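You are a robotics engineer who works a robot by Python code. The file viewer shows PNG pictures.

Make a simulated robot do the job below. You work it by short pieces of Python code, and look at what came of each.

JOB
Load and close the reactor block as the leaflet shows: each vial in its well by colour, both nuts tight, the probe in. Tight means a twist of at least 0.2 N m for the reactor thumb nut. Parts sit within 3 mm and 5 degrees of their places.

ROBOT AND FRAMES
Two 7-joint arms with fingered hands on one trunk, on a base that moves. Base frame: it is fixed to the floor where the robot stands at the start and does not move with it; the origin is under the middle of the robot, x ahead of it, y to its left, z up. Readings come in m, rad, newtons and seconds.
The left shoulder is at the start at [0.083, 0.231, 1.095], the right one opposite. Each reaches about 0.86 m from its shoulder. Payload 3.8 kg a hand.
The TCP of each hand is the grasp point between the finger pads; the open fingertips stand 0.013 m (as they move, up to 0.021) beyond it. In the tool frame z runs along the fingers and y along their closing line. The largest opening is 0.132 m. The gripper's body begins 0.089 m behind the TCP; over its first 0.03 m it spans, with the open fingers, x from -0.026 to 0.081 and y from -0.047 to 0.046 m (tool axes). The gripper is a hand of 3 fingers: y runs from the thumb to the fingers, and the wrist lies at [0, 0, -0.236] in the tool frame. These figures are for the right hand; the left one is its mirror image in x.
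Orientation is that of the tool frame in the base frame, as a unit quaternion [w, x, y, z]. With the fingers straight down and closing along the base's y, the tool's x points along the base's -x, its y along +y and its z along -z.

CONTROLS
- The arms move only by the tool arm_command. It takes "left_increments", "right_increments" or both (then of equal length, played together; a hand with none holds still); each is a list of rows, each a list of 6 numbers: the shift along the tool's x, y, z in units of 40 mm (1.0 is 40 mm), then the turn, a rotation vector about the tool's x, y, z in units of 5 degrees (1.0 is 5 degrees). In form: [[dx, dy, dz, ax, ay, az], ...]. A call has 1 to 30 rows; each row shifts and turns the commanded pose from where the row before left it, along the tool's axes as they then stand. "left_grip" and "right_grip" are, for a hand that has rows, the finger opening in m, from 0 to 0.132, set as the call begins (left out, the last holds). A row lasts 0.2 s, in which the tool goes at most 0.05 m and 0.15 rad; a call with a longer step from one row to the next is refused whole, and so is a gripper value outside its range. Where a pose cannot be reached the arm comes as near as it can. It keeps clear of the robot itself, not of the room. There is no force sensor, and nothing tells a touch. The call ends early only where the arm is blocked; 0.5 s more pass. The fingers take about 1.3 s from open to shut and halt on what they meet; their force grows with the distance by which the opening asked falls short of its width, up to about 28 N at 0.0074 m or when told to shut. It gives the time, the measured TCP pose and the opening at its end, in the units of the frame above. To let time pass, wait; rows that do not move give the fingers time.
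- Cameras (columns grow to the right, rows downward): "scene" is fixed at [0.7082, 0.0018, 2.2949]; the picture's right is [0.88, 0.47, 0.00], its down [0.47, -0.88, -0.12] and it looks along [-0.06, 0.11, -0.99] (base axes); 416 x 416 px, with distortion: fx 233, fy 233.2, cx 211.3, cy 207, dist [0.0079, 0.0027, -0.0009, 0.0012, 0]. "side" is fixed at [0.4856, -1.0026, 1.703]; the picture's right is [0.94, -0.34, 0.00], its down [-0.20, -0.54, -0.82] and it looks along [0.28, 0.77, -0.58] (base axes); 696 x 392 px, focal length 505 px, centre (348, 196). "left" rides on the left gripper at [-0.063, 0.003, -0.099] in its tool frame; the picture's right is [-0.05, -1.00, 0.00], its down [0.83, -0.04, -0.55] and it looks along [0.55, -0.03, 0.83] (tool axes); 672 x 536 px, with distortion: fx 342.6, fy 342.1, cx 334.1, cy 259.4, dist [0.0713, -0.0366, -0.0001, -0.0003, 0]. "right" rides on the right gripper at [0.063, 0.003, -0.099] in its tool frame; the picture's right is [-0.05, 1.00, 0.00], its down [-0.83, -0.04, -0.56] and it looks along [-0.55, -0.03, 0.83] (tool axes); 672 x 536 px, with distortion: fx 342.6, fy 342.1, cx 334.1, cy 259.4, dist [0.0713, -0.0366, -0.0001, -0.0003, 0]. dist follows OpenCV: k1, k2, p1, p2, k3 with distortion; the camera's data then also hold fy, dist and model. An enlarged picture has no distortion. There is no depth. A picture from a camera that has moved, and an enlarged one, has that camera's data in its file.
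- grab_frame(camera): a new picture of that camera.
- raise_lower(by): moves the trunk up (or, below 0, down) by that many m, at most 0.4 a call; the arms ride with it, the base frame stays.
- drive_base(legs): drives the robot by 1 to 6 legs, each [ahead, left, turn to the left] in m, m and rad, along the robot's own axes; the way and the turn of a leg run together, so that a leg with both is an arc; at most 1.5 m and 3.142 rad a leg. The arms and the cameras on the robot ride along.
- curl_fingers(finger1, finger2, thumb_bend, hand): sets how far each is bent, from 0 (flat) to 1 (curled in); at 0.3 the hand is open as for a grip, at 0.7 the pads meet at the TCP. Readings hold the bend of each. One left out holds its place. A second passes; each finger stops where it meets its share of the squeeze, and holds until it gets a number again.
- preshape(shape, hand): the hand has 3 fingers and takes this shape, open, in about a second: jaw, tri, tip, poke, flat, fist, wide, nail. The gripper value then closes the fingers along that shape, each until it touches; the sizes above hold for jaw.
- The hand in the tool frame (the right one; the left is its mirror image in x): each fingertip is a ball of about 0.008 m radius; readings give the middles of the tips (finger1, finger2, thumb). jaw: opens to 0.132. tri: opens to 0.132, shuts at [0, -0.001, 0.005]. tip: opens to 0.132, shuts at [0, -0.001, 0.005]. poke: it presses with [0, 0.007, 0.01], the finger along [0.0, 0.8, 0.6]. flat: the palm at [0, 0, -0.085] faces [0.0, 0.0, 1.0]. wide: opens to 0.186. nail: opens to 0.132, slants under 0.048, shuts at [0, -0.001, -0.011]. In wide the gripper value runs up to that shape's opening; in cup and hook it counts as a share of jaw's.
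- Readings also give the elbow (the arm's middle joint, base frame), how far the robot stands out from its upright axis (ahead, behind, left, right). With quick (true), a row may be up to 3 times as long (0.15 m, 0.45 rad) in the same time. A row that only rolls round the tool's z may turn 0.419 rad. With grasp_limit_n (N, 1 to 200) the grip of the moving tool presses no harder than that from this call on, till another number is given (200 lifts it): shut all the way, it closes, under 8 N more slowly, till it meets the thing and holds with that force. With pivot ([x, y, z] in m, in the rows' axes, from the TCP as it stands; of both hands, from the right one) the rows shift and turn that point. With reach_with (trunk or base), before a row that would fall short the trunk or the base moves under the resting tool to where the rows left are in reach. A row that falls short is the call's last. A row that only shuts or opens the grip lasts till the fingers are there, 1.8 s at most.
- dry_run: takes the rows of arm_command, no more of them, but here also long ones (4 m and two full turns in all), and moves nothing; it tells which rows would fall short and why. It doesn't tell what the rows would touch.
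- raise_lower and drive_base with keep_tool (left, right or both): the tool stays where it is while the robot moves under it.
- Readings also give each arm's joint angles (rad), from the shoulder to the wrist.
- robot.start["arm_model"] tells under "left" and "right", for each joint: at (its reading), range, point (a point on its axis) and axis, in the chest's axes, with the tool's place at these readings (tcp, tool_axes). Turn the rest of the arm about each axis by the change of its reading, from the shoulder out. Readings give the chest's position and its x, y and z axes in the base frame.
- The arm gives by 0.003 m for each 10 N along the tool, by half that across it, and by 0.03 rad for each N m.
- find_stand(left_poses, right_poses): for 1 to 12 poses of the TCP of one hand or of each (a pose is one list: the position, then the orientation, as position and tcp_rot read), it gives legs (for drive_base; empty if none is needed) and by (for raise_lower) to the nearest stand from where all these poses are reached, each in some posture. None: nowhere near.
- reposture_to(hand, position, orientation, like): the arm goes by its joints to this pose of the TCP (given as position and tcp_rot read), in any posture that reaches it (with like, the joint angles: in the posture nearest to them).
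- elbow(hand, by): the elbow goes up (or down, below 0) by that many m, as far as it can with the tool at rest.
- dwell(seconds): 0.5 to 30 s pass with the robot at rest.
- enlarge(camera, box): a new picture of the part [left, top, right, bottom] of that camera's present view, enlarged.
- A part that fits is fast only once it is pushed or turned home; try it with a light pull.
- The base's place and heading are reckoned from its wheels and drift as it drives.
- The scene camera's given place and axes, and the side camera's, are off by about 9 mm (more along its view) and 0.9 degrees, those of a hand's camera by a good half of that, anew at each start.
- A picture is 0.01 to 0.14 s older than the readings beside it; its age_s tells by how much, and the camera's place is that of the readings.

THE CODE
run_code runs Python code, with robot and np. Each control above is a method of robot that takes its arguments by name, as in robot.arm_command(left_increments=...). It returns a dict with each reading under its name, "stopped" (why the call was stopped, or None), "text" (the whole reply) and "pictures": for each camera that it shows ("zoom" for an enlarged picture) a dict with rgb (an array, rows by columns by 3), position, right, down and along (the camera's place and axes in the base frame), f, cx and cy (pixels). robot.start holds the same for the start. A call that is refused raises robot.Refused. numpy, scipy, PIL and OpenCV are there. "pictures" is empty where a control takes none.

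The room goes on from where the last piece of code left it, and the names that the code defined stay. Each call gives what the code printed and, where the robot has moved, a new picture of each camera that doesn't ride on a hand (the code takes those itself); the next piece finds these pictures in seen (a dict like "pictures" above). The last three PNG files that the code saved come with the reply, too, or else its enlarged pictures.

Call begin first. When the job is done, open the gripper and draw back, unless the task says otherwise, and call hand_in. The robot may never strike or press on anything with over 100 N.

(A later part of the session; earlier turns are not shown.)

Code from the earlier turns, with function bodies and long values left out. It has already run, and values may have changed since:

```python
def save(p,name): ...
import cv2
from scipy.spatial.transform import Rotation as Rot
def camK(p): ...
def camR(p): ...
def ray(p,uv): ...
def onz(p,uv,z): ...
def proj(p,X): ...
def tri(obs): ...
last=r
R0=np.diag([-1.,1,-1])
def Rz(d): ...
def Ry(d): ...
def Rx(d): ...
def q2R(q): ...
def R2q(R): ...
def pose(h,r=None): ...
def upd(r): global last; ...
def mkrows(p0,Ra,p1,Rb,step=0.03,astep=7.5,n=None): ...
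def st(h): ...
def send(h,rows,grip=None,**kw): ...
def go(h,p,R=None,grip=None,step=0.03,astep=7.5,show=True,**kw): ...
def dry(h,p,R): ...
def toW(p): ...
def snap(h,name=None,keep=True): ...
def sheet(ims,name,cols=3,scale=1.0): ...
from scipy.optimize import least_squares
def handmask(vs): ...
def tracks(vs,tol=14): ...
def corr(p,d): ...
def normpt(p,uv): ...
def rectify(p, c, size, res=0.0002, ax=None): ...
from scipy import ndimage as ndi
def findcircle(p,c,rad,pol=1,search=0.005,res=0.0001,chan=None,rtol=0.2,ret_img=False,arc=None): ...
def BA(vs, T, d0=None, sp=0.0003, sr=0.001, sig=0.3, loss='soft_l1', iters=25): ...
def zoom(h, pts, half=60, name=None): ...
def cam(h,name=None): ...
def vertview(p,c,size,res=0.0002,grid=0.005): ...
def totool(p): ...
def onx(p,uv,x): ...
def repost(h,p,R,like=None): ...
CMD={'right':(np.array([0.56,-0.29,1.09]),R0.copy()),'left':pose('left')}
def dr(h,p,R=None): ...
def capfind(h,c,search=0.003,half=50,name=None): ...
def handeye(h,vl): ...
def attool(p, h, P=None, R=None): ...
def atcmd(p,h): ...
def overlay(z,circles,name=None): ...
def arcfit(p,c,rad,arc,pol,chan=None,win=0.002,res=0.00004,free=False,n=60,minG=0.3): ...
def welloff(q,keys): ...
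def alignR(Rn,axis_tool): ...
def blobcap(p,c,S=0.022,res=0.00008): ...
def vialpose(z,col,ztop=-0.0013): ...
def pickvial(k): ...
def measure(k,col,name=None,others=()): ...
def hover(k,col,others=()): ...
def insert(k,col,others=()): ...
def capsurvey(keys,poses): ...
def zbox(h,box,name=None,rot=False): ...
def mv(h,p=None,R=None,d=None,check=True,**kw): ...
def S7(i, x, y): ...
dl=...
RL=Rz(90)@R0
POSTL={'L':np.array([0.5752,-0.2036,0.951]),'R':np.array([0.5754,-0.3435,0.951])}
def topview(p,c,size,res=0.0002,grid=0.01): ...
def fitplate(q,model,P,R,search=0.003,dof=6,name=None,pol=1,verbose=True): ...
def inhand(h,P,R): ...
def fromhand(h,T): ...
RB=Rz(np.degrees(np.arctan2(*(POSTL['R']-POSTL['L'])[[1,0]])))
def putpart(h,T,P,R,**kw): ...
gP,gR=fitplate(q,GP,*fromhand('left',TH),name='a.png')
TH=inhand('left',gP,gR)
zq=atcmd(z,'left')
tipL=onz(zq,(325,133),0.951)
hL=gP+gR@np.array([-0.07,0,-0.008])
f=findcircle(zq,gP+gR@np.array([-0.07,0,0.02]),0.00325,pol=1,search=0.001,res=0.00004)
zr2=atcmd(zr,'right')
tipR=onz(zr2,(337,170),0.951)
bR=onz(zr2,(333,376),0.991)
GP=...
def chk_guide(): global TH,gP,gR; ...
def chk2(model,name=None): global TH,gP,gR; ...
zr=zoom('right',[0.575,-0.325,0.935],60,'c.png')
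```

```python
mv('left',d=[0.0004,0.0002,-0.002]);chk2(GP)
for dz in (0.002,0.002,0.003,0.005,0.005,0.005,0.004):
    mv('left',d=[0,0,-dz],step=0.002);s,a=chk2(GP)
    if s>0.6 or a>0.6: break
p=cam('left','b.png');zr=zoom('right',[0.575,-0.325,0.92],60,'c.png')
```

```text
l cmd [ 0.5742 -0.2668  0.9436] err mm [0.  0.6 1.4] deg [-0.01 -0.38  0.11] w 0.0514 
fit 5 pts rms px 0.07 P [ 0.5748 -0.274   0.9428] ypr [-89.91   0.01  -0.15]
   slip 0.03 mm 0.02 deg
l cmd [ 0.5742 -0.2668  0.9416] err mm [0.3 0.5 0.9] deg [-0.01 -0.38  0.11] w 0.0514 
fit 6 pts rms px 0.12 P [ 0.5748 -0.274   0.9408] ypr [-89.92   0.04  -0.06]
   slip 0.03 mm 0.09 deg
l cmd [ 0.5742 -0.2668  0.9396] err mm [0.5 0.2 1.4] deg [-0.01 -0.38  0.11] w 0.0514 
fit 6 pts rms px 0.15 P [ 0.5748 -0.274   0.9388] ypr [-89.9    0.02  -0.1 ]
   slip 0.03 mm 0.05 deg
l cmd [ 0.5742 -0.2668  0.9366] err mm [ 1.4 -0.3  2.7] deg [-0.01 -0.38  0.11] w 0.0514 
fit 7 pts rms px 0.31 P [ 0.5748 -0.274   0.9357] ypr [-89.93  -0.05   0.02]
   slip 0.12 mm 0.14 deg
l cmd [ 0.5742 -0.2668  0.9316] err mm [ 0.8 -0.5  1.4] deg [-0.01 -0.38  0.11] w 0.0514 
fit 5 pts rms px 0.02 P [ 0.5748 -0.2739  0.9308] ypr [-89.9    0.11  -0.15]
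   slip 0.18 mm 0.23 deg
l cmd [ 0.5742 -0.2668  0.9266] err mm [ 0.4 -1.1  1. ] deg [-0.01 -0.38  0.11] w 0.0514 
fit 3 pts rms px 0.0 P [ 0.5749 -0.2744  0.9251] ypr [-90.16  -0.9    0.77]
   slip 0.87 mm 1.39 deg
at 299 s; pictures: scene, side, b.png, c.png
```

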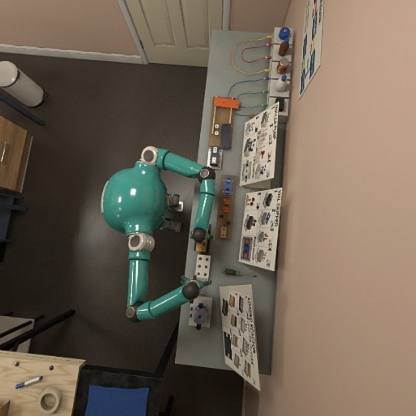

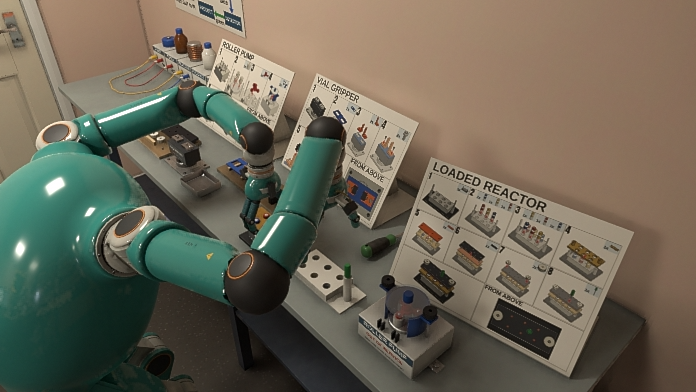

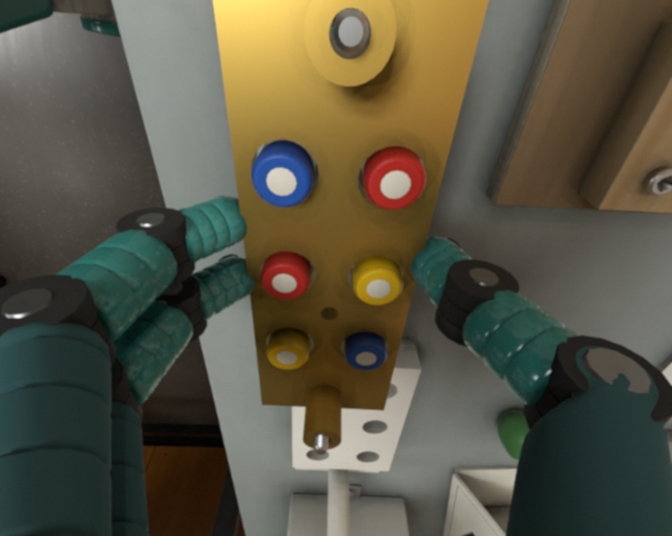

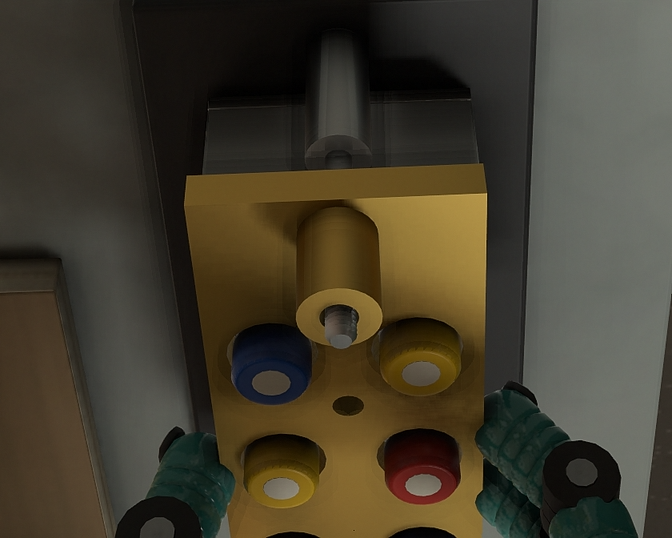

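```python
ref=cam('left')
def imshift(a,b,box):
    x0,y0,x1,y1=box;A=cv2.cvtColor(a['rgb'],cv2.COLOR_RGB2GRAY)[y0:y1,x0:x1].astype(np.float32);B=cv2.cvtColor(b['rgb'],cv2.COLOR_RGB2GRAY)[y0:y1,x0:x1].astype(np.float32)
    return np.round(cv2.phaseCorrelate(A,B)[0],1)
for dz in (0.005,0.004,0.002):
    mv('left',d=[0,0,-dz],step=0.002);p=cam('left')
    q=atcmd(p,'left');P0,R0_=fromhand('left',(np.array([0.00709,-0.00056,0.0009]),TH[1]))
    f=findcircle(q,CMD['left'][0]+[0.0005,0.0627,0.0192],0.009,pol=-1,search=0.002,rtol=0.15);print(f and ((f['c']-CMD['left'][0])*1000,f['r'],f['inl']))
p=cam('left','b.png');zr=zoom('right',[0.575,-0.335,0.91],50,'c.png')
```

```text
l cmd [ 0.5742 -0.2668  0.9216] err mm [0.  0.1 0.6] deg [-0.01 -0.38  0.11] w 0.0514 
(array([ 0.5538, 62.9473, 19.2   ]), np.float64(0.007980079324603354), np.float64(0.6666666666666666))
l cmd [ 0.5742 -0.2668  0.9176] err mm [-0.8 -0.4  1.6] deg [-0.01 -0.38  0.11] w 0.0514 
(array([ 0.7061, 62.886 , 19.2   ]), np.float64(0.007981312134010024), np.float64(0.6666666666666666))
l cmd [ 0.5742 -0.2668  0.9156] err mm [ 0.2 -0.   0.1] deg [-0.01 -0.38  0.11] w 0.0514 
(array([ 0.5748, 62.8495, 19.2   ]), np.float64(0.007984304480919354), np.float64(0.6666666666666666))
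at 302 s; pictures: scene, side, b.png, c.png
```

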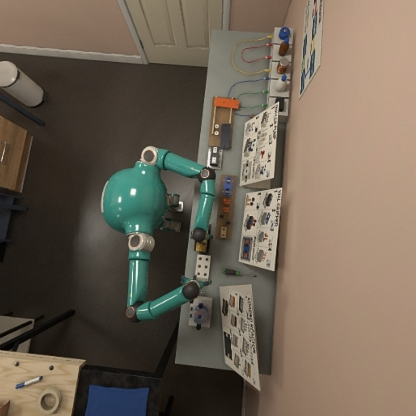

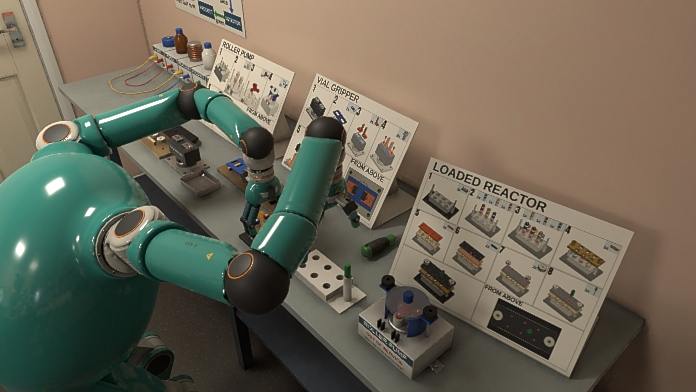

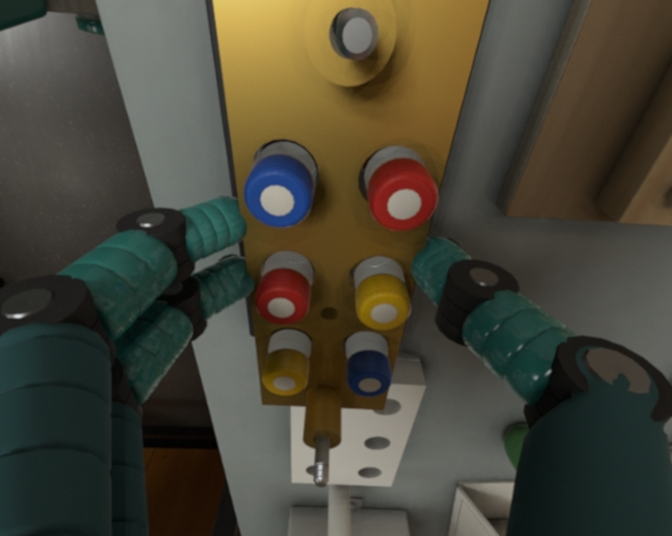

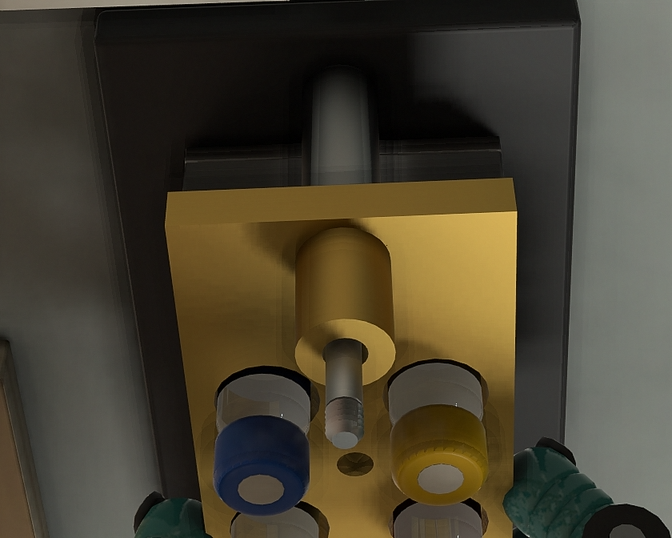

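```python
mv('left',d=[0,0,-0.001])
zr0=zoom('right',[0.575,-0.335,0.91],50)
mv('left',grip=0.072);mv('left',n=1)
zr1=zoom('right',[0.575,-0.335,0.91],50,'c.png')
print(imshift(zr0,zr1,(200,170,480,330)))
mv('left',d=[0,0,0.03],step=0.01,show=False)
mv('left',[0.575,-0.24,1.0],RL);mv('left',n=1)
z=zoom('left',[0.5746,-0.262,0.93],150,'b.png')
```

```text
l cmd [ 0.5742 -0.2668  0.9146] err mm [0.4 0.  0.6] deg [-0.01 -0.38  0.11] w 0.0514 
l cmd [ 0.5742 -0.2668  0.9146] err mm [ 0.3 -0.   0.6] deg [-0.01 -0.38  0.11] w 0.0719 
l cmd [ 0.5742 -0.2668  0.9146] err mm [-0.4 -0.8  1.5] deg [-0.01 -0.38  0.11] w 0.072 
[-3. -6.]
l cmd [ 0.575 -0.24   1.   ] err mm [-0.5  0.7  1.4] deg [-0.22 -0.29  0.34] w 0.072 
l cmd [ 0.575 -0.24   1.   ] err mm [-0.6  0.4  1.2] deg [-0.16 -0.38  0.34] w 0.072
at 306 s; pictures: scene, side, c.png, b.png
```

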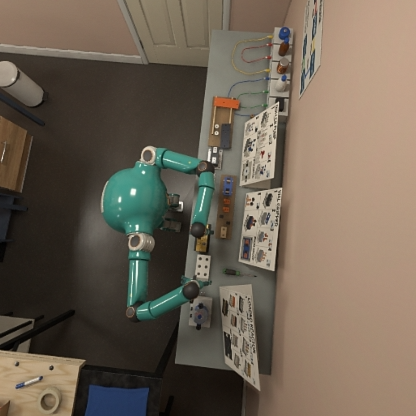

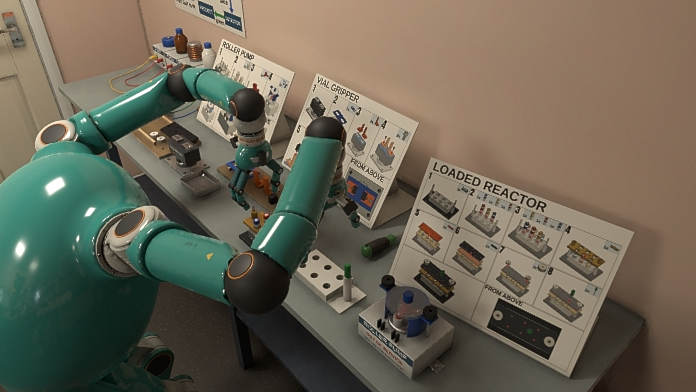

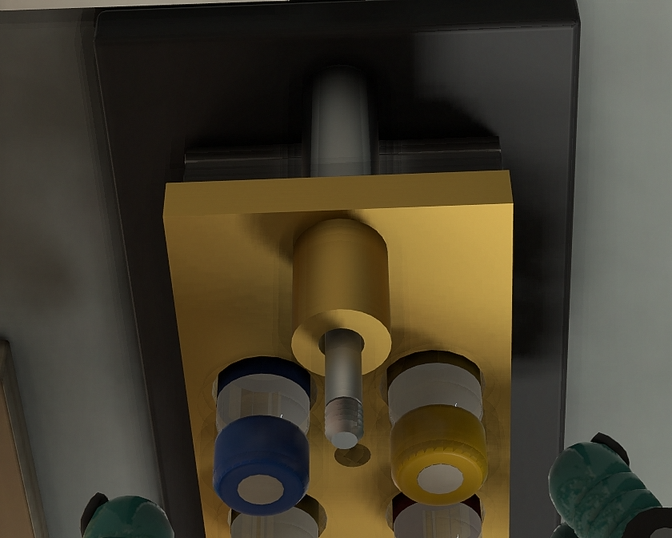

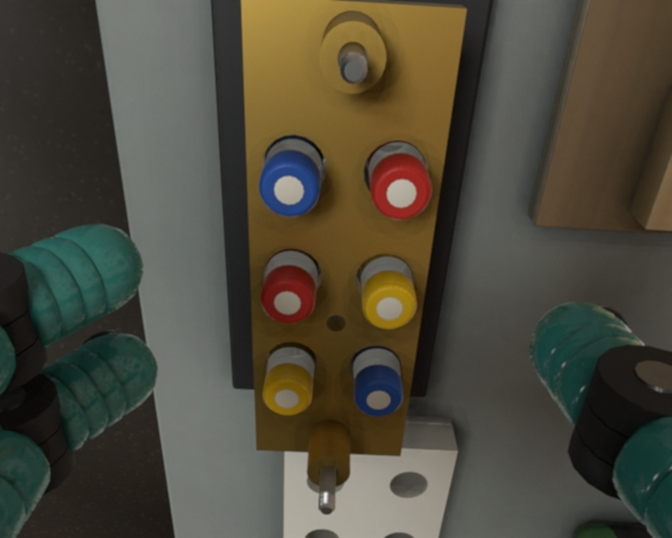

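```python
mv('left',[0.575,-0.20,1.04],RL,show=False)
mv('left',[0.60,0.10,1.04],RL,show=False)
mv('left',[0.62,0.42,1.02],Rz(45)@R0,show=False);st('left')
RM=Rz(-2.5)@R0
mv('left',[0.646,0.5993,0.98],RM);mv('left',n=1);st('left')
MP=[((-0.07,0,0),0.0033),((0.018,0,0),0.003),((0.07,0,0),0.0033)]
p=cam('left','a.png');q=atcmd(p,'left')
gP,gR=fitplate(q,MP,np.array([0.640,0.5996,0.8918]),Rz(177.5),dof=4,name='a.png')
save(topview(q,[0.64,0.59,0.892],(0.14,0.2),0.00025),'b.png')
print(dr('left',[0.646,0.5993,0.895]))
for o in ([(1,541,57),(13,856,536)],[(1,577,191),(13,890,396)],[(1,911,76),(10,757,191)]):
    print(tri([(corr(S7(*a)[0],dl),S7(*a)[1]) for a in o]))
```

```text
left p [0.6188 0.4199 1.0203] yaw,pitch,roll [45.32 -0.38 -0.16] w 0.072 q [1.761, 1.927, -1.026, 1.576, -1.278, 1.819, -0.614] t 312.6
l cmd [0.646  0.5993 0.98  ] err mm [-0.7 -1.2  0.9] deg [-0.14 -0.09  0.08] w 0.0721 
l cmd [0.646  0.5993 0.98  ] err mm [-0.2 -1.5  0.8] deg [-0.02 -0.11  0.08] w 0.0721 
left p [0.6458 0.5978 0.9808] yaw,pitch,roll [-2.42 -0.11 -0.02] w 0.0721 q [1.759, 1.635, -1.052, 0.621, -1.592, 1.824, -2.18] t 314.8
fit 3 pts rms px 0.07 P [0.6407 0.6014 0.8906] ypr [177.46   0.     0.  ]
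every row is in reach
left fingertips at the last pose, as now bent (base frame): [[0.366, 0.844, 0.891], [0.343, 0.837, 0.89], [0.384, 0.757, 0.892]]
(array([0.6885, 0.6717, 0.8433]), [0.00741009518583127, 0.007410095185831267])
(array([0.5478, 0.6473, 0.8741]), [0.0020217506119151072, 0.0020217506119149125])
(array([0.6984, 0.3143, 0.8753]), [0.0010799746870892835, 0.0010799746870892705])
at 315 s; pictures: scene, side, a.png, b.png
```

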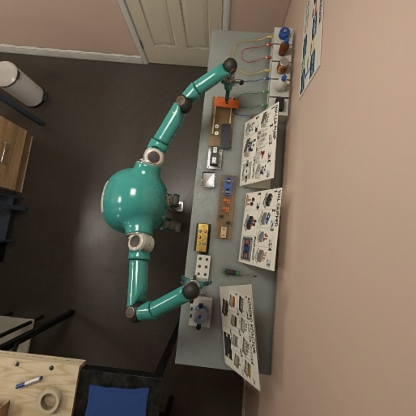

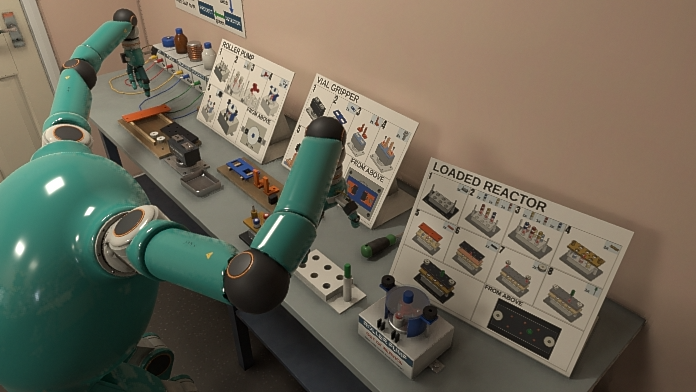

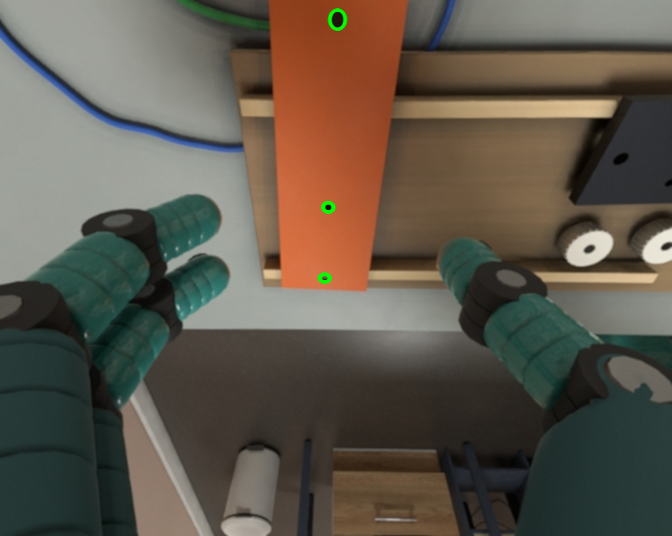

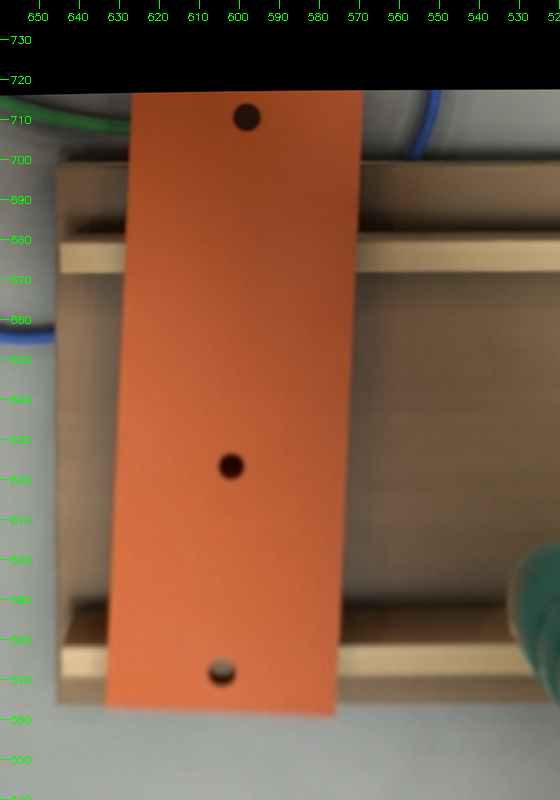

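```python
def fitmat(q,P,R,name=None,hw=0.029,hl=0.08,verbose=True):
    a=q['rgb'].astype(float);o=ndi.gaussian_filter(a[...,0]-a[...,1],0.7);teal=ndi.binary_dilation((a[...,1]-a[...,0])>12,iterations=4)
    S=[((x,s*hw,0),(0,s,0)) for x in np.linspace(-0.062,0.076,40) for s in(-1,1)]+[((hl,y,0),(1,0,0)) for y in np.linspace(-0.025,0.025,12)]
    for rnd,w in enumerate((10,4,3)):
        obs=[]
        for m,rad in MP:
            c=P+R@np.array(m);uv=proj(q,c)
            if not(5<uv[0]<667 and 5<uv[1]<531): continue
            f=findcircle(q,c,rad,search=0.003 if rnd==0 else 0.0012,res=0.00012,rtol=0.25,chan=lambda a:a[...,0]-a[...,1])
            if f and f['inl']>0.6 and abs(f['r']-rad)<0.0006: obs.append((np.array(m),f['uv']))
        E=[]
        for m,n in S:
            m=np.array(m);n=np.array(n,float);t=np.cross([0,0,1],n);u0=proj(q,P+R@m);tt=proj(q,P+R@(m+0.001*t))-u0;tt/=np.linalg.norm(tt);nn=np.array([tt[1],-tt[0]])
            if nn@(proj(q,P+R@(m+0.001*n))-u0)<0: nn=-nn
            if not(12<u0[0]<660 and 12<u0[1]<524) or teal[int(u0[1]),int(u0[0])]: continue
            s=np.arange(-w,w+.01,0.1);v=ndi.map_coordinates(o,[u0[1]+s*nn[1],u0[0]+s*nn[0]],order=1);g=-np.gradient(ndi.gaussian_filter1d(v,5));j=g.argmax()
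            if g[j]>0.6 and 0<j<len(s)-1: E.append((m,u0+s[j]*nn,nn))
        M=np.array([x[0] for x in obs]).reshape(-1,3);U=np.array([x[1] for x in obs]);EM=np.array([e[0] for e in E]);EU=np.array([e[1] for e in E]);EN=np.array([e[2] for e in E])
        def un(x): return P+x[:3],Rot.from_rotvec(x[3:6]).as_matrix()@R
        def f(x):
            p,r=un(x);EM2=EM+np.c_[(EM[:,0]==hl)*x[7],np.sign(EM[:,1])*(abs(EM[:,1])==hw)*x[6],0*EM[:,0]]
            return np.r_[(proj(q,p+M@r.T).reshape(-1,2)-U).ravel()*3 if len(M) else [],((proj(q,p+EM2@r.T)-EU)*EN).sum(1),x[6]/0.0001,x[7]/0.0002]
        s=least_squares(f,np.zeros(8),x_scale=0.001,loss='soft_l1',f_scale=0.4);P,R=un(s.x)
    if verbose: print('fit',len(obs),len(E),'rms',np.sqrt(np.mean(s.fun**2)).round(2),'P',P,'ypr',Rot.from_matrix(R).as_euler('ZYX',degrees=True).round(2),s.x[6:]*1000)
    if name:
        im=overlay(q,[(P+R@np.array(m),rad,(0,255,0)) for m,rad in MP])
        for uv in proj(q,P+EM@R.T): cv2.circle(im,(int(uv[0]),int(uv[1])),1,(0,0,255),-1)
        save(im,name)
    return P,R
gP,gR=fitmat(q,gP,gR)
mv('left',[gP[0]+0.006,gP[1]-0.0003,0.92],grip=0.068,step=0.02);mv('left',n=1)
q=atcmd(cam('left'),'left');gP,gR=fitmat(q,gP,gR,'a.png');print(last['left_fingertips'])
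```

```text
fit 3 92 rms 0.17 P [0.6408 0.6014 0.8908] ypr [177.46   0.15  -0.25] [0.0888 0.0385]
l cmd [0.6468 0.6011 0.92  ] err mm [-0.8 -1.  -0.2] deg [-0.11  0.02  0.08] w 0.0677 
l cmd [0.6468 0.6011 0.92  ] err mm [-0.8 -0.6 -0.2] deg [-0.02 -0.11  0.08] w 0.0677 
fit 3 92 rms 0.19 P [0.6409 0.6004 0.8904] ypr [177.41   0.02   0.01] [ 0.0201 -0.0181]
[[-0.0117, 0.0421, 0.0049], [0.0124, 0.0422, 0.0053], [-0.0003, -0.0431, 0.0026]]
at 316 s; pictures: scene, side, a.png
```

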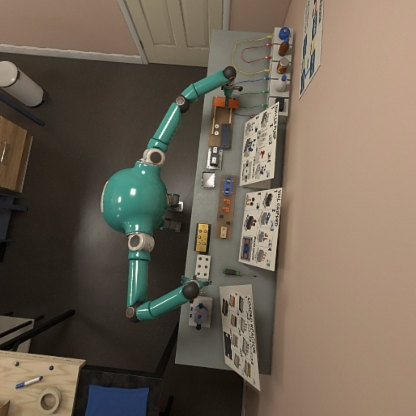

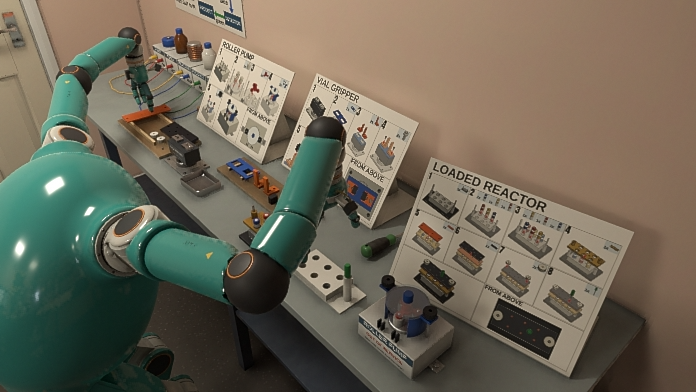

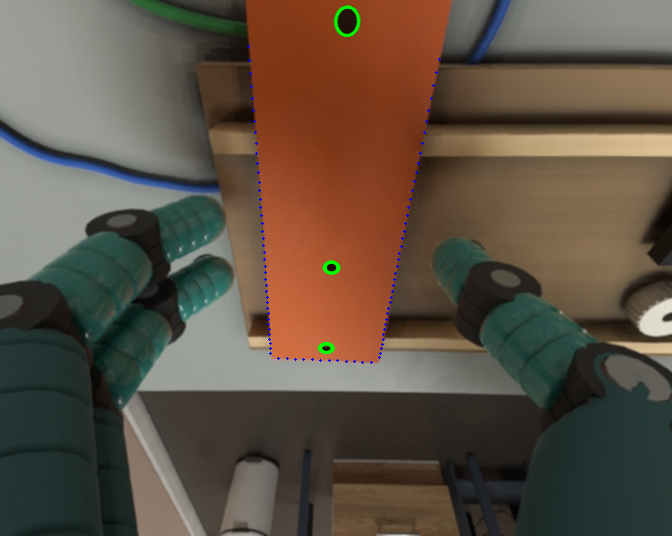

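```python
mv('left',[gP[0]+0.0062,gP[1]+0.0002,0.8928],step=0.007)
q=atcmd(cam('left'),'left');gP,gR=fitmat(q,gP,gR)
mv('left',grip=0.0,grasp_limit_n=10);mv('left',n=2);print(last['left_fingertips'])
q=atcmd(cam('left'),'left');gP,gR=fitmat(q,gP,gR,'a.png');TH=inhand('left',gP,gR);print(TH[0]*1000)
mv('left',d=[0,0,0.02],step=0.005)
q=atcmd(cam('left'),'left');gP,gR=fitmat(q,*fromhand('left',TH),'b.png');TH=inhand('left',gP,gR);print(TH[0]*1000)
```

```text
l cmd [0.6471 0.6006 0.8928] err mm [-0.2  0.7  1.3] deg [-0.11  0.02  0.08] w 0.0677 
fit 3 92 rms 0.19 P [0.6404 0.6001 0.8899] ypr [177.43   0.04  -0.  ] [-0.0016 -0.0446]
l cmd [0.6471 0.6006 0.8928] err mm [-0.   0.6  1.1] deg [-0.02 -0.11  0.08] w 0.0536 
l cmd [0.6471 0.6006 0.8928] err mm [-0.1  0.7  1.1] deg [-0.02 -0.11  0.08] w 0.0535 
[[-0.0122, 0.0351, 0.0055], [0.0113, 0.0355, 0.0057], [0.0002, -0.0363, 0.0042]]
fit 3 82 rms 0.2 P [0.6401 0.6009 0.8902] ypr [177.62   0.02   0.04] [-0.0009 -0.0243]
[6.9674 0.017  2.5991]
l cmd [0.6471 0.6006 0.9128] err mm [-0.9 -0.3  0.5] deg [-0.02 -0.11  0.08] w 0.0535 
fit 3 82 rms 0.26 P [0.6401 0.6009 0.9102] ypr [177.62   0.05   0.05] [-0.0417  0.1725]
[ 6.982  -0.0155  2.6215]
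at 321 s; pictures: scene, side, a.png, b.png
```

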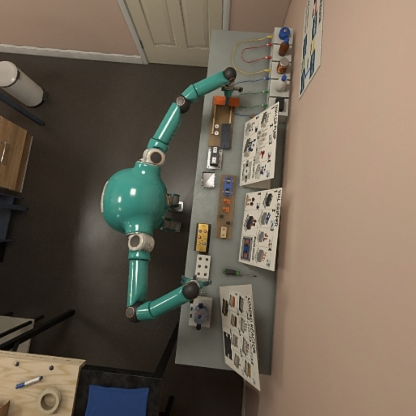

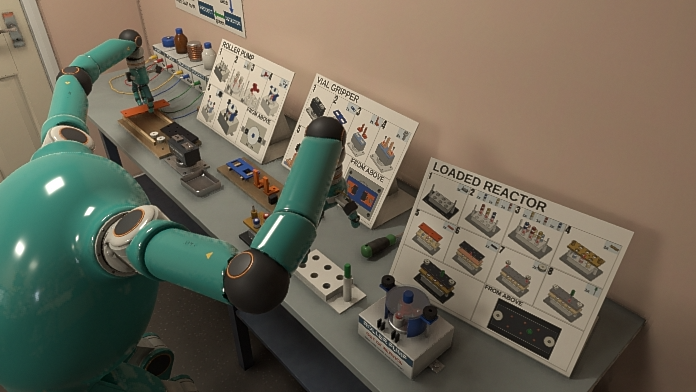

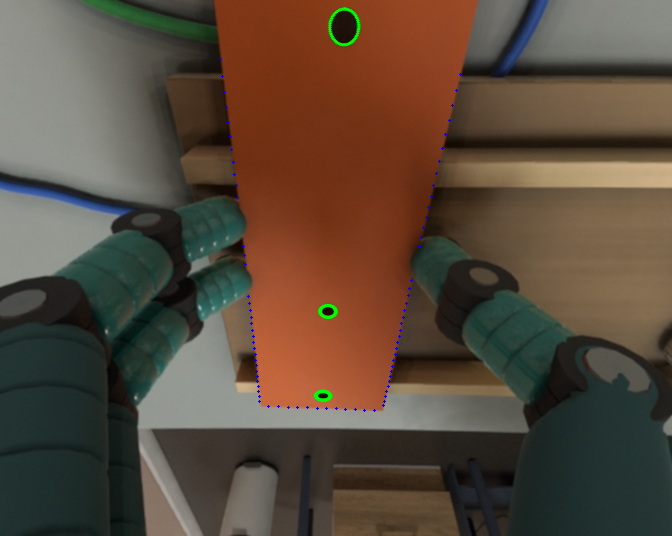

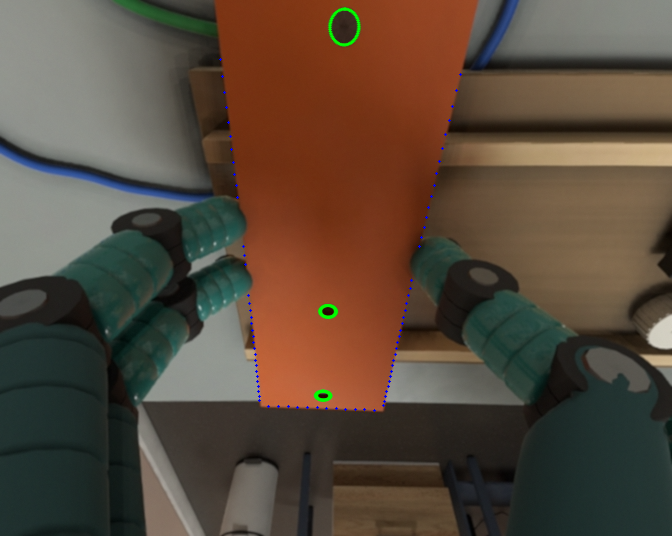

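```python
mv('left',[0.635,0.56,0.99],step=0.02,show=False)
mv('left',[0.61,0.42,1.03],Rz(20)@R0,step=0.025,show=False)
mv('left',[0.59,0.10,1.03],RL,step=0.025,show=False)
mv('left',[0.575,-0.24,1.0],RL,step=0.025,show=False)
q=atcmd(cam('left'),'left');gP,gR=fitmat(q,*fromhand('left',TH));TH=inhand('left',gP,gR);print(TH[0]*1000)
CEN=np.array([0.5749,-0.2738,0.951])
putpart('left',TH,[CEN[0],CEN[1],0.951+0.003+0.009],RB,step=0.012);mv('left',n=1)
POSTR_r=np.array([0.5751,-0.3423,0.951])
def chk_flat(fit,th,chan=None,hr=0.0033,pol=1):
    global gP,gR,TH
    q=atcmd(cam('left'),'left');gP,gR=fit(q,*fromhand('left',TH));TH=inhand('left',gP,gR)
    z=zoom('left',POSTL['L'],50);zq=atcmd(z,'left')
    hL=gP+gR@np.array([-0.07,0,0])
    f=findcircle(zq,[hL[0],hL[1],0.951],0.00196,pol=1,search=0.0018,res=0.00003)
    if f: print('L post-hole',(f['c']-hL)*1000,f['inl'],f['r'])
    overlay(zq,[(hL,hr,(0,255,0))]+([(f['c'],0.00196,(255,0,255))] if f else []),'b.png')
    zr=atcmd(zoom('right',[0.575,-0.335,gP[2]-0.005],45),'right')
    hR=gP+gR@np.array([0.07,0,0])
    g=findcircle(zr,hR,hr,search=0.003,chan=chan,pol=pol);print('R hole',g['c'],g['inl'],g['r'],'post-hole',(POSTR_r-g['c'])*1000)
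    overlay(zr,[(g['c'],hr,(0,255,0)),(POSTR_r,0.002,(255,0,255))],'c.png')
chk_flat(fitmat,0.003,lambda a:a[...,0]-a[...,1])
```

```text
fit 3 81 rms 0.24 P [ 0.5752 -0.2468  0.9973] ypr [-89.94   0.51   0.24] [-0.071   0.0371]
[ 6.8176 -0.183   2.7038]
l cmd [ 0.5747 -0.267   0.9656] err mm [-2.4 -0.1  1.2] deg [-0.   -0.3   0.07] w 0.0528 
l cmd [ 0.5747 -0.267   0.9656] err mm [-2.6 -0.   1.3] deg [-0.   -0.3   0.07] w 0.0528 
fit 3 81 rms 0.39 P [ 0.5749 -0.2738  0.9632] ypr [-89.94   0.13  -0.22] [-0.1674  0.0841]
L post-hole [  0.2751   0.1733 -12.338 ] 0.5416666666666666 0.0024044025272605815
R hole [ 0.5738 -0.3421  0.963 ] 1.0 0.003646239707238608 post-hole [  1.3423  -0.2453 -12.0216]
at 332 s; pictures: scene, side, b.png, c.png
```

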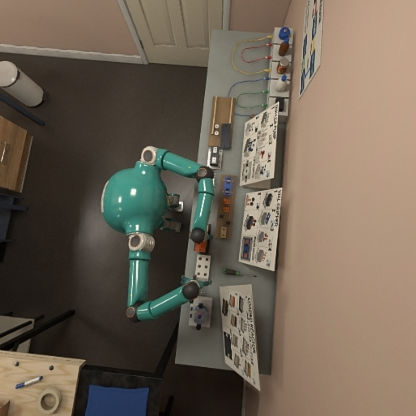

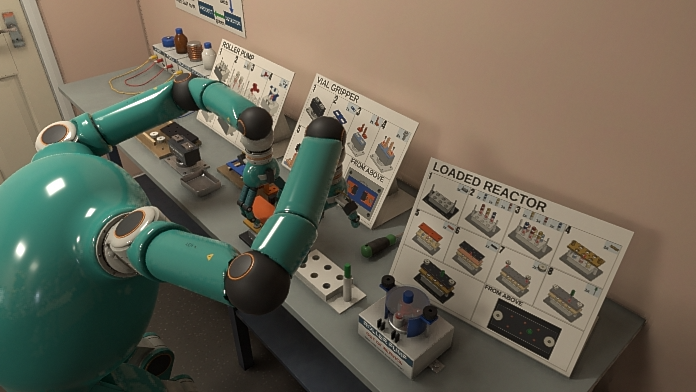

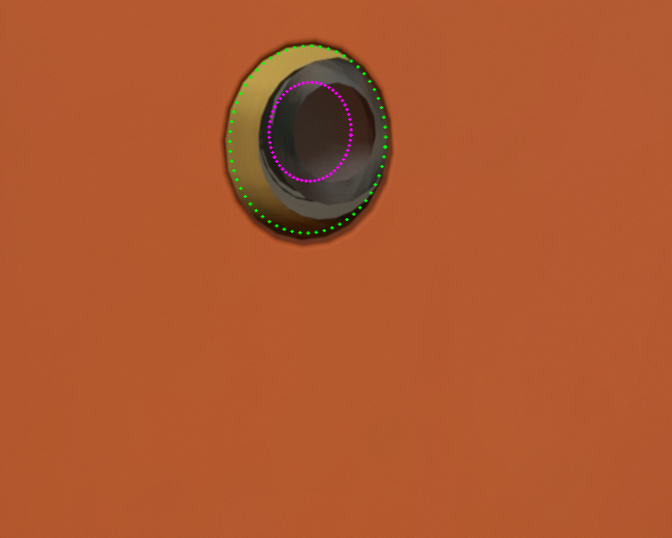

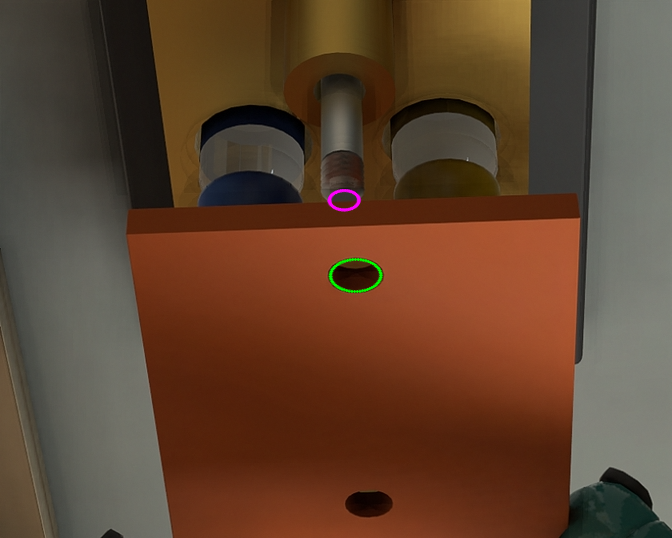

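```python
MP=[((-0.07,0,0),0.0035),((0.018,0,0),0.003),((0.07,0,0),0.0035)]
mv('left',d=[0.0012,0.0001,-0.0055],step=0.003);mv('left',n=1)
chk_flat(fitmat,0.003,lambda a:a[...,0]-a[...,1],hr=0.0036)
```

```text
l cmd [ 0.5759 -0.2669  0.9601] err mm [-2.1  0.5  1. ] deg [ 0.09 -0.24  0.07] w 0.0528 
l cmd [ 0.5759 -0.2669  0.9601] err mm [-2.3  0.4  1.1] deg [-0.   -0.3   0.07] w 0.0528 
fit 3 81 rms 0.33 P [ 0.5761 -0.2736  0.9576] ypr [-89.93   0.06  -0.32] [-0.1366  0.0341]
L post-hole [-0.5414  0.0529 -6.6736] 0.5416666666666666 0.00237953837996172
R hole [ 0.5749 -0.3412  0.9575] 1.0 0.003653884872721502 post-hole [ 0.2405 -1.0928 -6.5212]
at 333 s; pictures: scene, side, b.png, c.png
```

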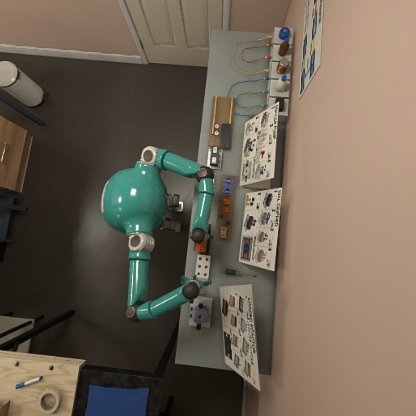

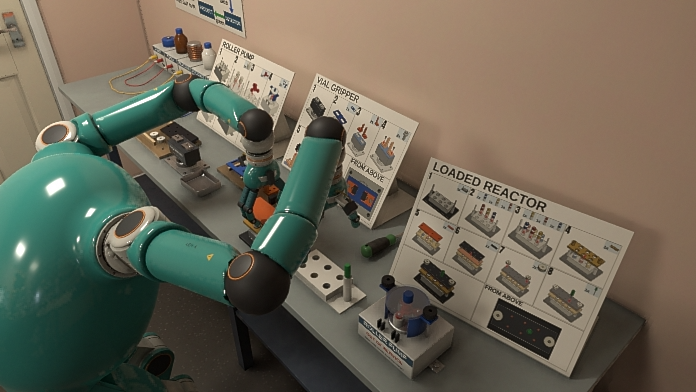

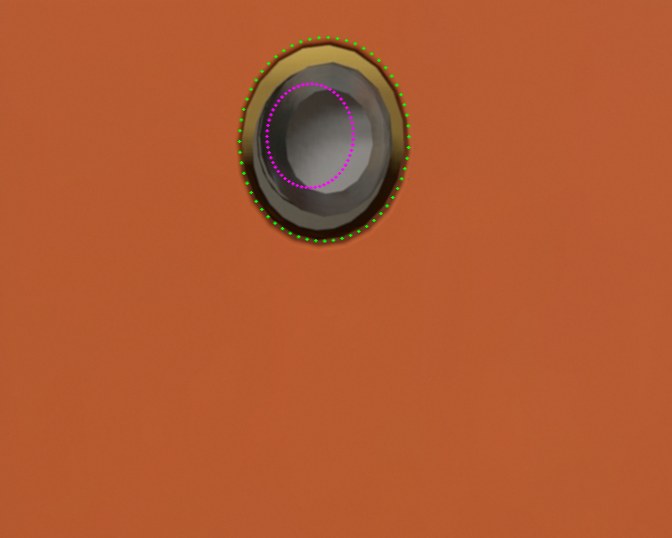

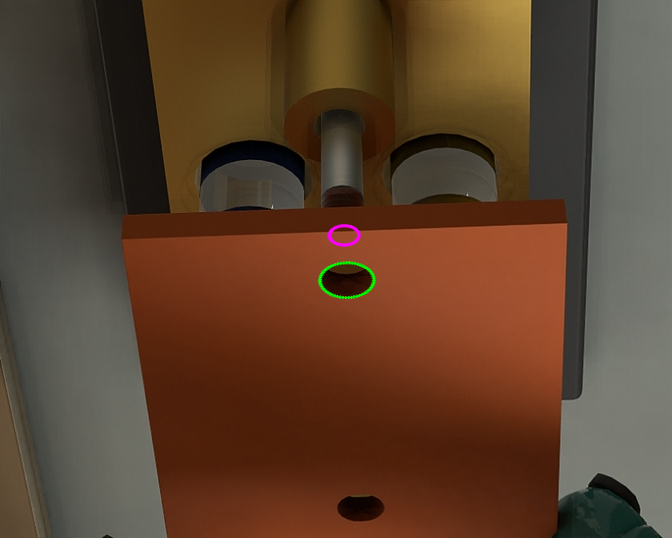

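```python
def chk3(fit):
    global gP,gR,TH
    P0,R0_=fromhand('left',TH)
    q=atcmd(cam('left'),'left');gP,gR=fit(q,P0,R0_);TH=inhand('left',gP,gR)
    s=np.linalg.norm(gP-P0)*1000;a=np.degrees(np.linalg.norm(Rot.from_matrix(gR@R0_.T).as_rotvec()));print('   slip %.2f mm %.2f deg'%(s,a));return s,a
ok=True
mv('left',d=[0.0002,0,-0.002])
for dz in (0.003,0.003,0.006,0.005):
    mv('left',d=[0,0,-dz],step=0.002);s,a=chk3(fitmat)
    if s>0.7 or a>0.8: ok=False;break
p=cam('left','b.png');zr=zoom('right',[0.575,-0.335,0.935],50,'c.png')
```

```text
l cmd [ 0.5761 -0.2669  0.9581] err mm [-1.5  0.6  2. ] deg [-0.   -0.3   0.07] w 0.0528 
l cmd [ 0.5761 -0.2669  0.9551] err mm [-0.9 -0.2  0.8] deg [-0.   -0.3   0.07] w 0.0528 
fit 3 81 rms 0.31 P [ 0.5763 -0.2737  0.9526] ypr [-89.91   0.55  -0.12] [-0.137   0.0213]
   slip 0.04 mm 0.52 deg
l cmd [ 0.5761 -0.2669  0.9521] err mm [-1.1 -0.1  3.2] deg [-0.   -0.3   0.07] w 0.0528 
fit 3 81 rms 0.32 P [ 0.5763 -0.2736  0.9496] ypr [-89.93   0.19  -0.15] [-0.1302  0.0102]
   slip 0.05 mm 0.36 deg
l cmd [ 0.5761 -0.2669  0.9461] err mm [-1.5 -0.9  5.3] deg [-0.1  -0.37  0.07] w 0.0528 
fit 3 80 rms 0.3 P [ 0.5763 -0.2735  0.9446] ypr [-89.92   0.43  -0.1 ] [-0.1432  0.0161]
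   slip 1.02 mm 0.25 deg
at 335 s; pictures: scene, side, b.png, c.png
```

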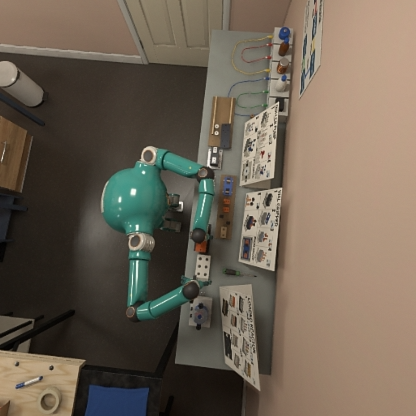

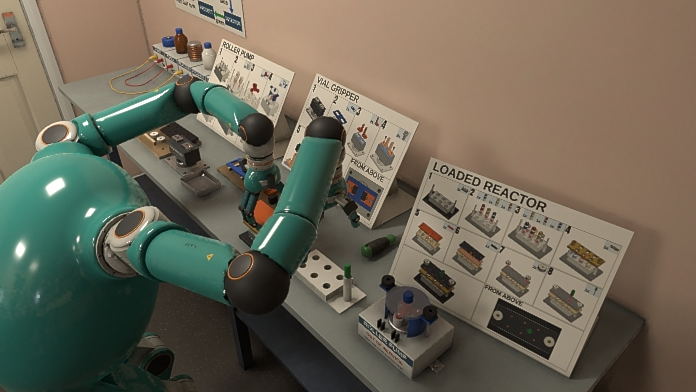

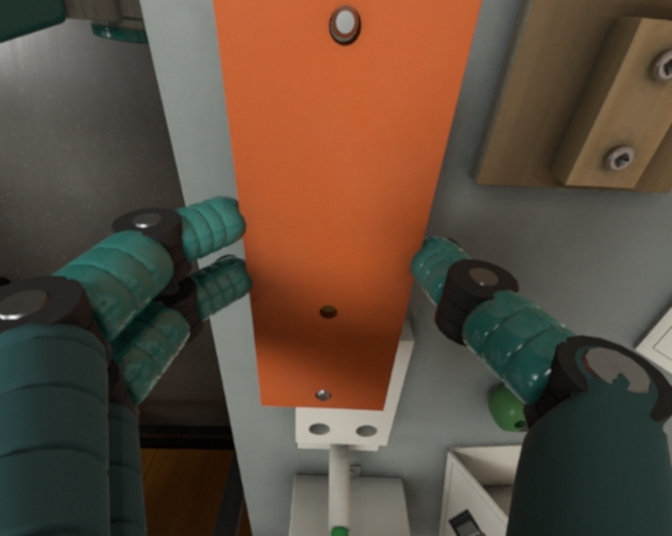

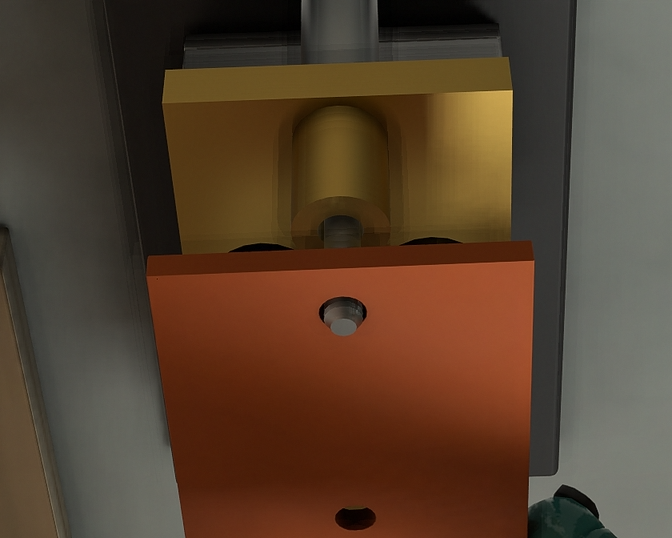

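```python
zl0=zoom('left',POSTL['L'],45);zr0=zoom('right',[0.575,-0.343,0.948],30)
mv('left',d=[0,0,0.003],step=0.002);mv('left',n=2);chk3(fitmat)
zl1=zoom('left',POSTL['L'],45);zr1=zoom('right',[0.575,-0.343,0.948],30)
sheet([zl0,zr0,zl1,zr1],'a.png',2)
print(last['text'])
```

```text
l cmd [ 0.5761 -0.2669  0.9491] err mm [-1.7 -0.9  2.9] deg [-0.   -0.3   0.07] w 0.0528 
l cmd [ 0.5761 -0.2669  0.9491] err mm [-1.7 -0.9  2.9] deg [-0.   -0.3   0.07] w 0.0528 
fit 3 81 rms 0.32 P [ 0.5763 -0.2736  0.9472] ypr [-89.91   0.4   -0.07] [-0.1816 -0.0167]
   slip 0.48 mm 0.04 deg
t: 336.5
left_position: [0.6331, -0.0293, 0.952]
left_tcp_rot: [0.002, 0.831, -0.556, 0.004]
left_grip_width: 0.0528
left_shape: jaw
left_bend: [0.54, 0.54, 0.54]
left_fingertips: [[-0.0122, 0.0351, 0.0055], [0.0113, 0.0355, 0.0057], [0.0005, -0.0349, 0.0042]]
left_joint angles: [2.337, 0.288, -1.285, 1.433, -1.314, 1.604, 1.665]
left_elbow: [0.517, 0.2465, 1.1689]
right_position: [0.7216, -0.2432, 1.0298]
right_tcp_rot: [-0.001, 0.832, -0.555, 0.001]
right_grip_width: 0.1311
right_shape: jaw
right_bend: [0.3, 0.3, 0.31]
right_fingertips: [[0.0123, 0.0733, 0.0049], [-0.0119, 0.0742, 0.0048], [0.0002, -0.0755, 0.004]]
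right_joint angles: [2.429, 1.939, -1.522, 1.997, 1.981, -1.845, -2.532]
right_elbow: [0.5422, -0.4661, 1.1749]
left joints allow a turn about the tool's z of: [4.538, -1.396]
trunk travel left (down, up): [-0.375, 0.107]
robot x, y, heading: [0.2126, -0.0202, 0.393]
stands out: [0.471, 0.28, 0.308, 0.612]
chest position: [0.2518, -0.0056, 1.0709]
chest axes: [[0.8238, 0.3374, -0.4555], [-0.379, 0.9254, 0.0], [0.4215, 0.1727, 0.8902]]
at 337 s; pictures: scene, side, a.png
```

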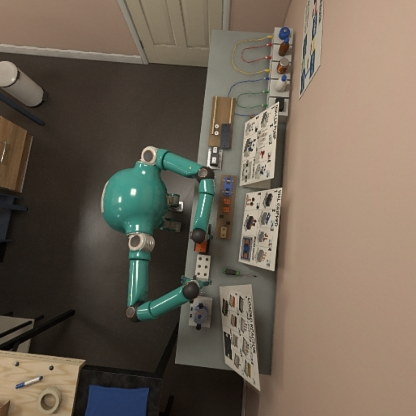

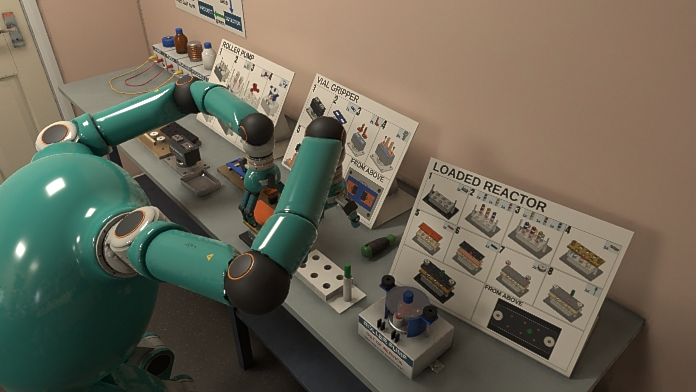

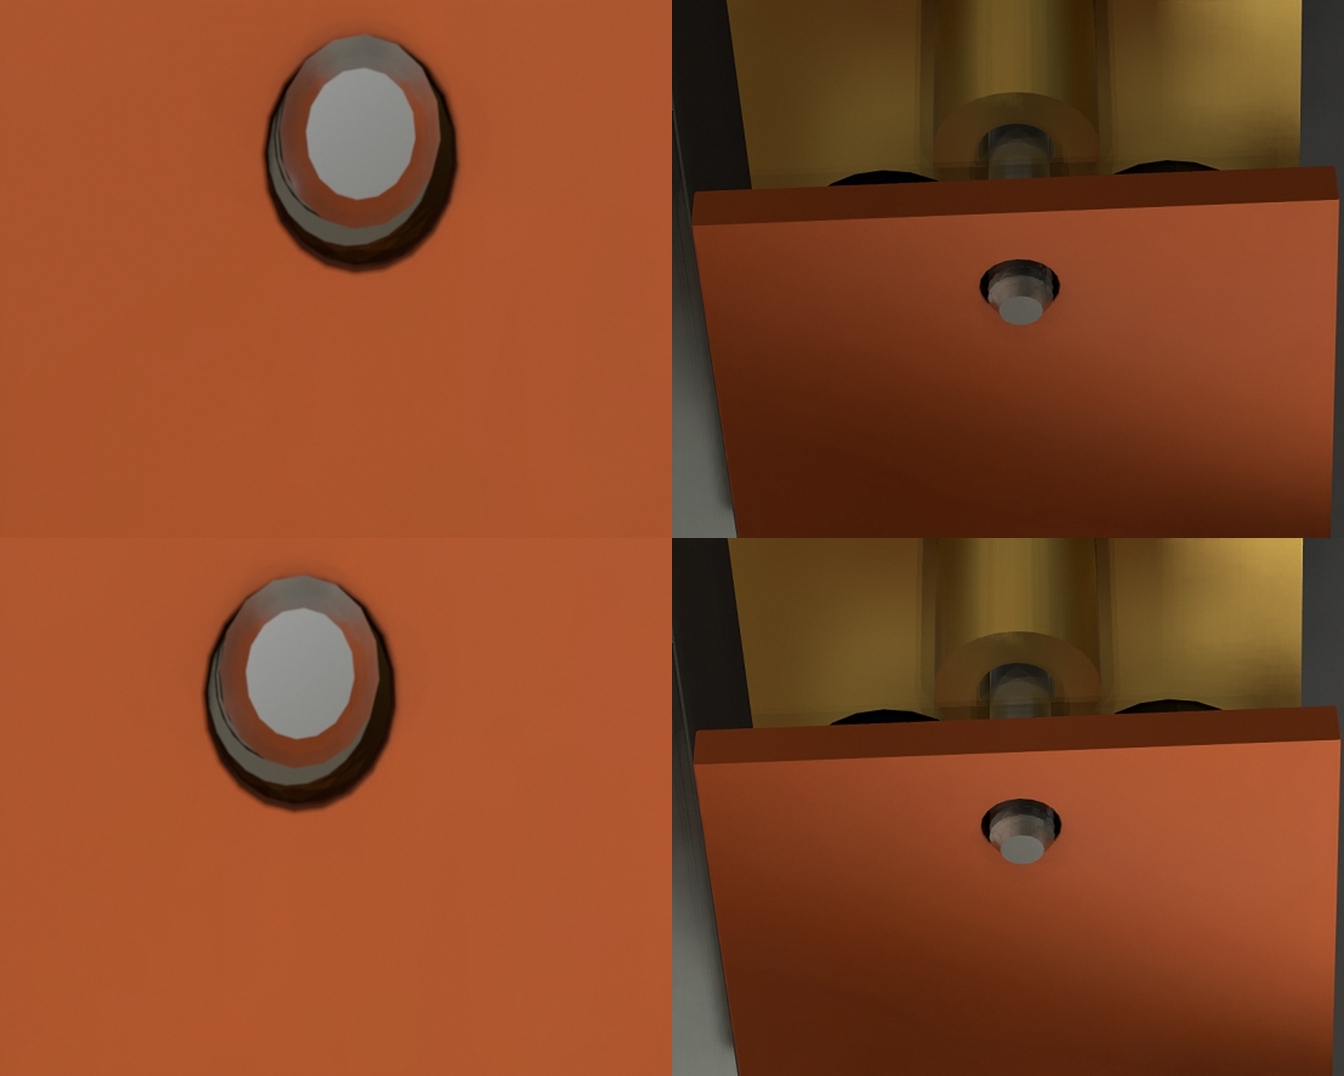

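```python
def look(name='a.png'):
    zl=zoom('left',POSTL['L'],45);zr=zoom('right',[0.575,-0.343,0.945],30);return [zl,zr]
mv('left',d=[0,0.0006,0.0015]);mv('left',n=1);chk3(fitmat);A=look()
mv('left',d=[0,0.0003,-0.003],step=0.001);mv('left',n=1);chk3(fitmat);B=look()
sheet(A+B,'a.png',2)
```

```text
l cmd [ 0.5761 -0.2663  0.9506] err mm [-3.2  0.1  1.1] deg [ 0.09 -0.24  0.07] w 0.0528 
l cmd [ 0.5761 -0.2663  0.9506] err mm [-3.3 -0.   1.2] deg [-0.   -0.3   0.07] w 0.0528 
fit 3 81 rms 0.29 P [ 0.5763 -0.2732  0.9481] ypr [-89.92   0.12  -0.16] [-0.1186  0.0074]
   slip 0.59 mm 0.30 deg
l cmd [ 0.5761 -0.266   0.9476] err mm [-0.6 -0.5  2.4] deg [-0.   -0.3   0.07] w 0.0528 
l cmd [ 0.5761 -0.266   0.9476] err mm [-0.7 -0.4  2.3] deg [-0.   -0.3   0.07] w 0.0528 
fit 3 81 rms 0.28 P [ 0.5763 -0.273   0.9449] ypr [-89.93   0.08  -0.12] [-0.0576  0.0409]
   slip 0.25 mm 0.06 deg
at 339 s; pictures: scene, side, a.png
```

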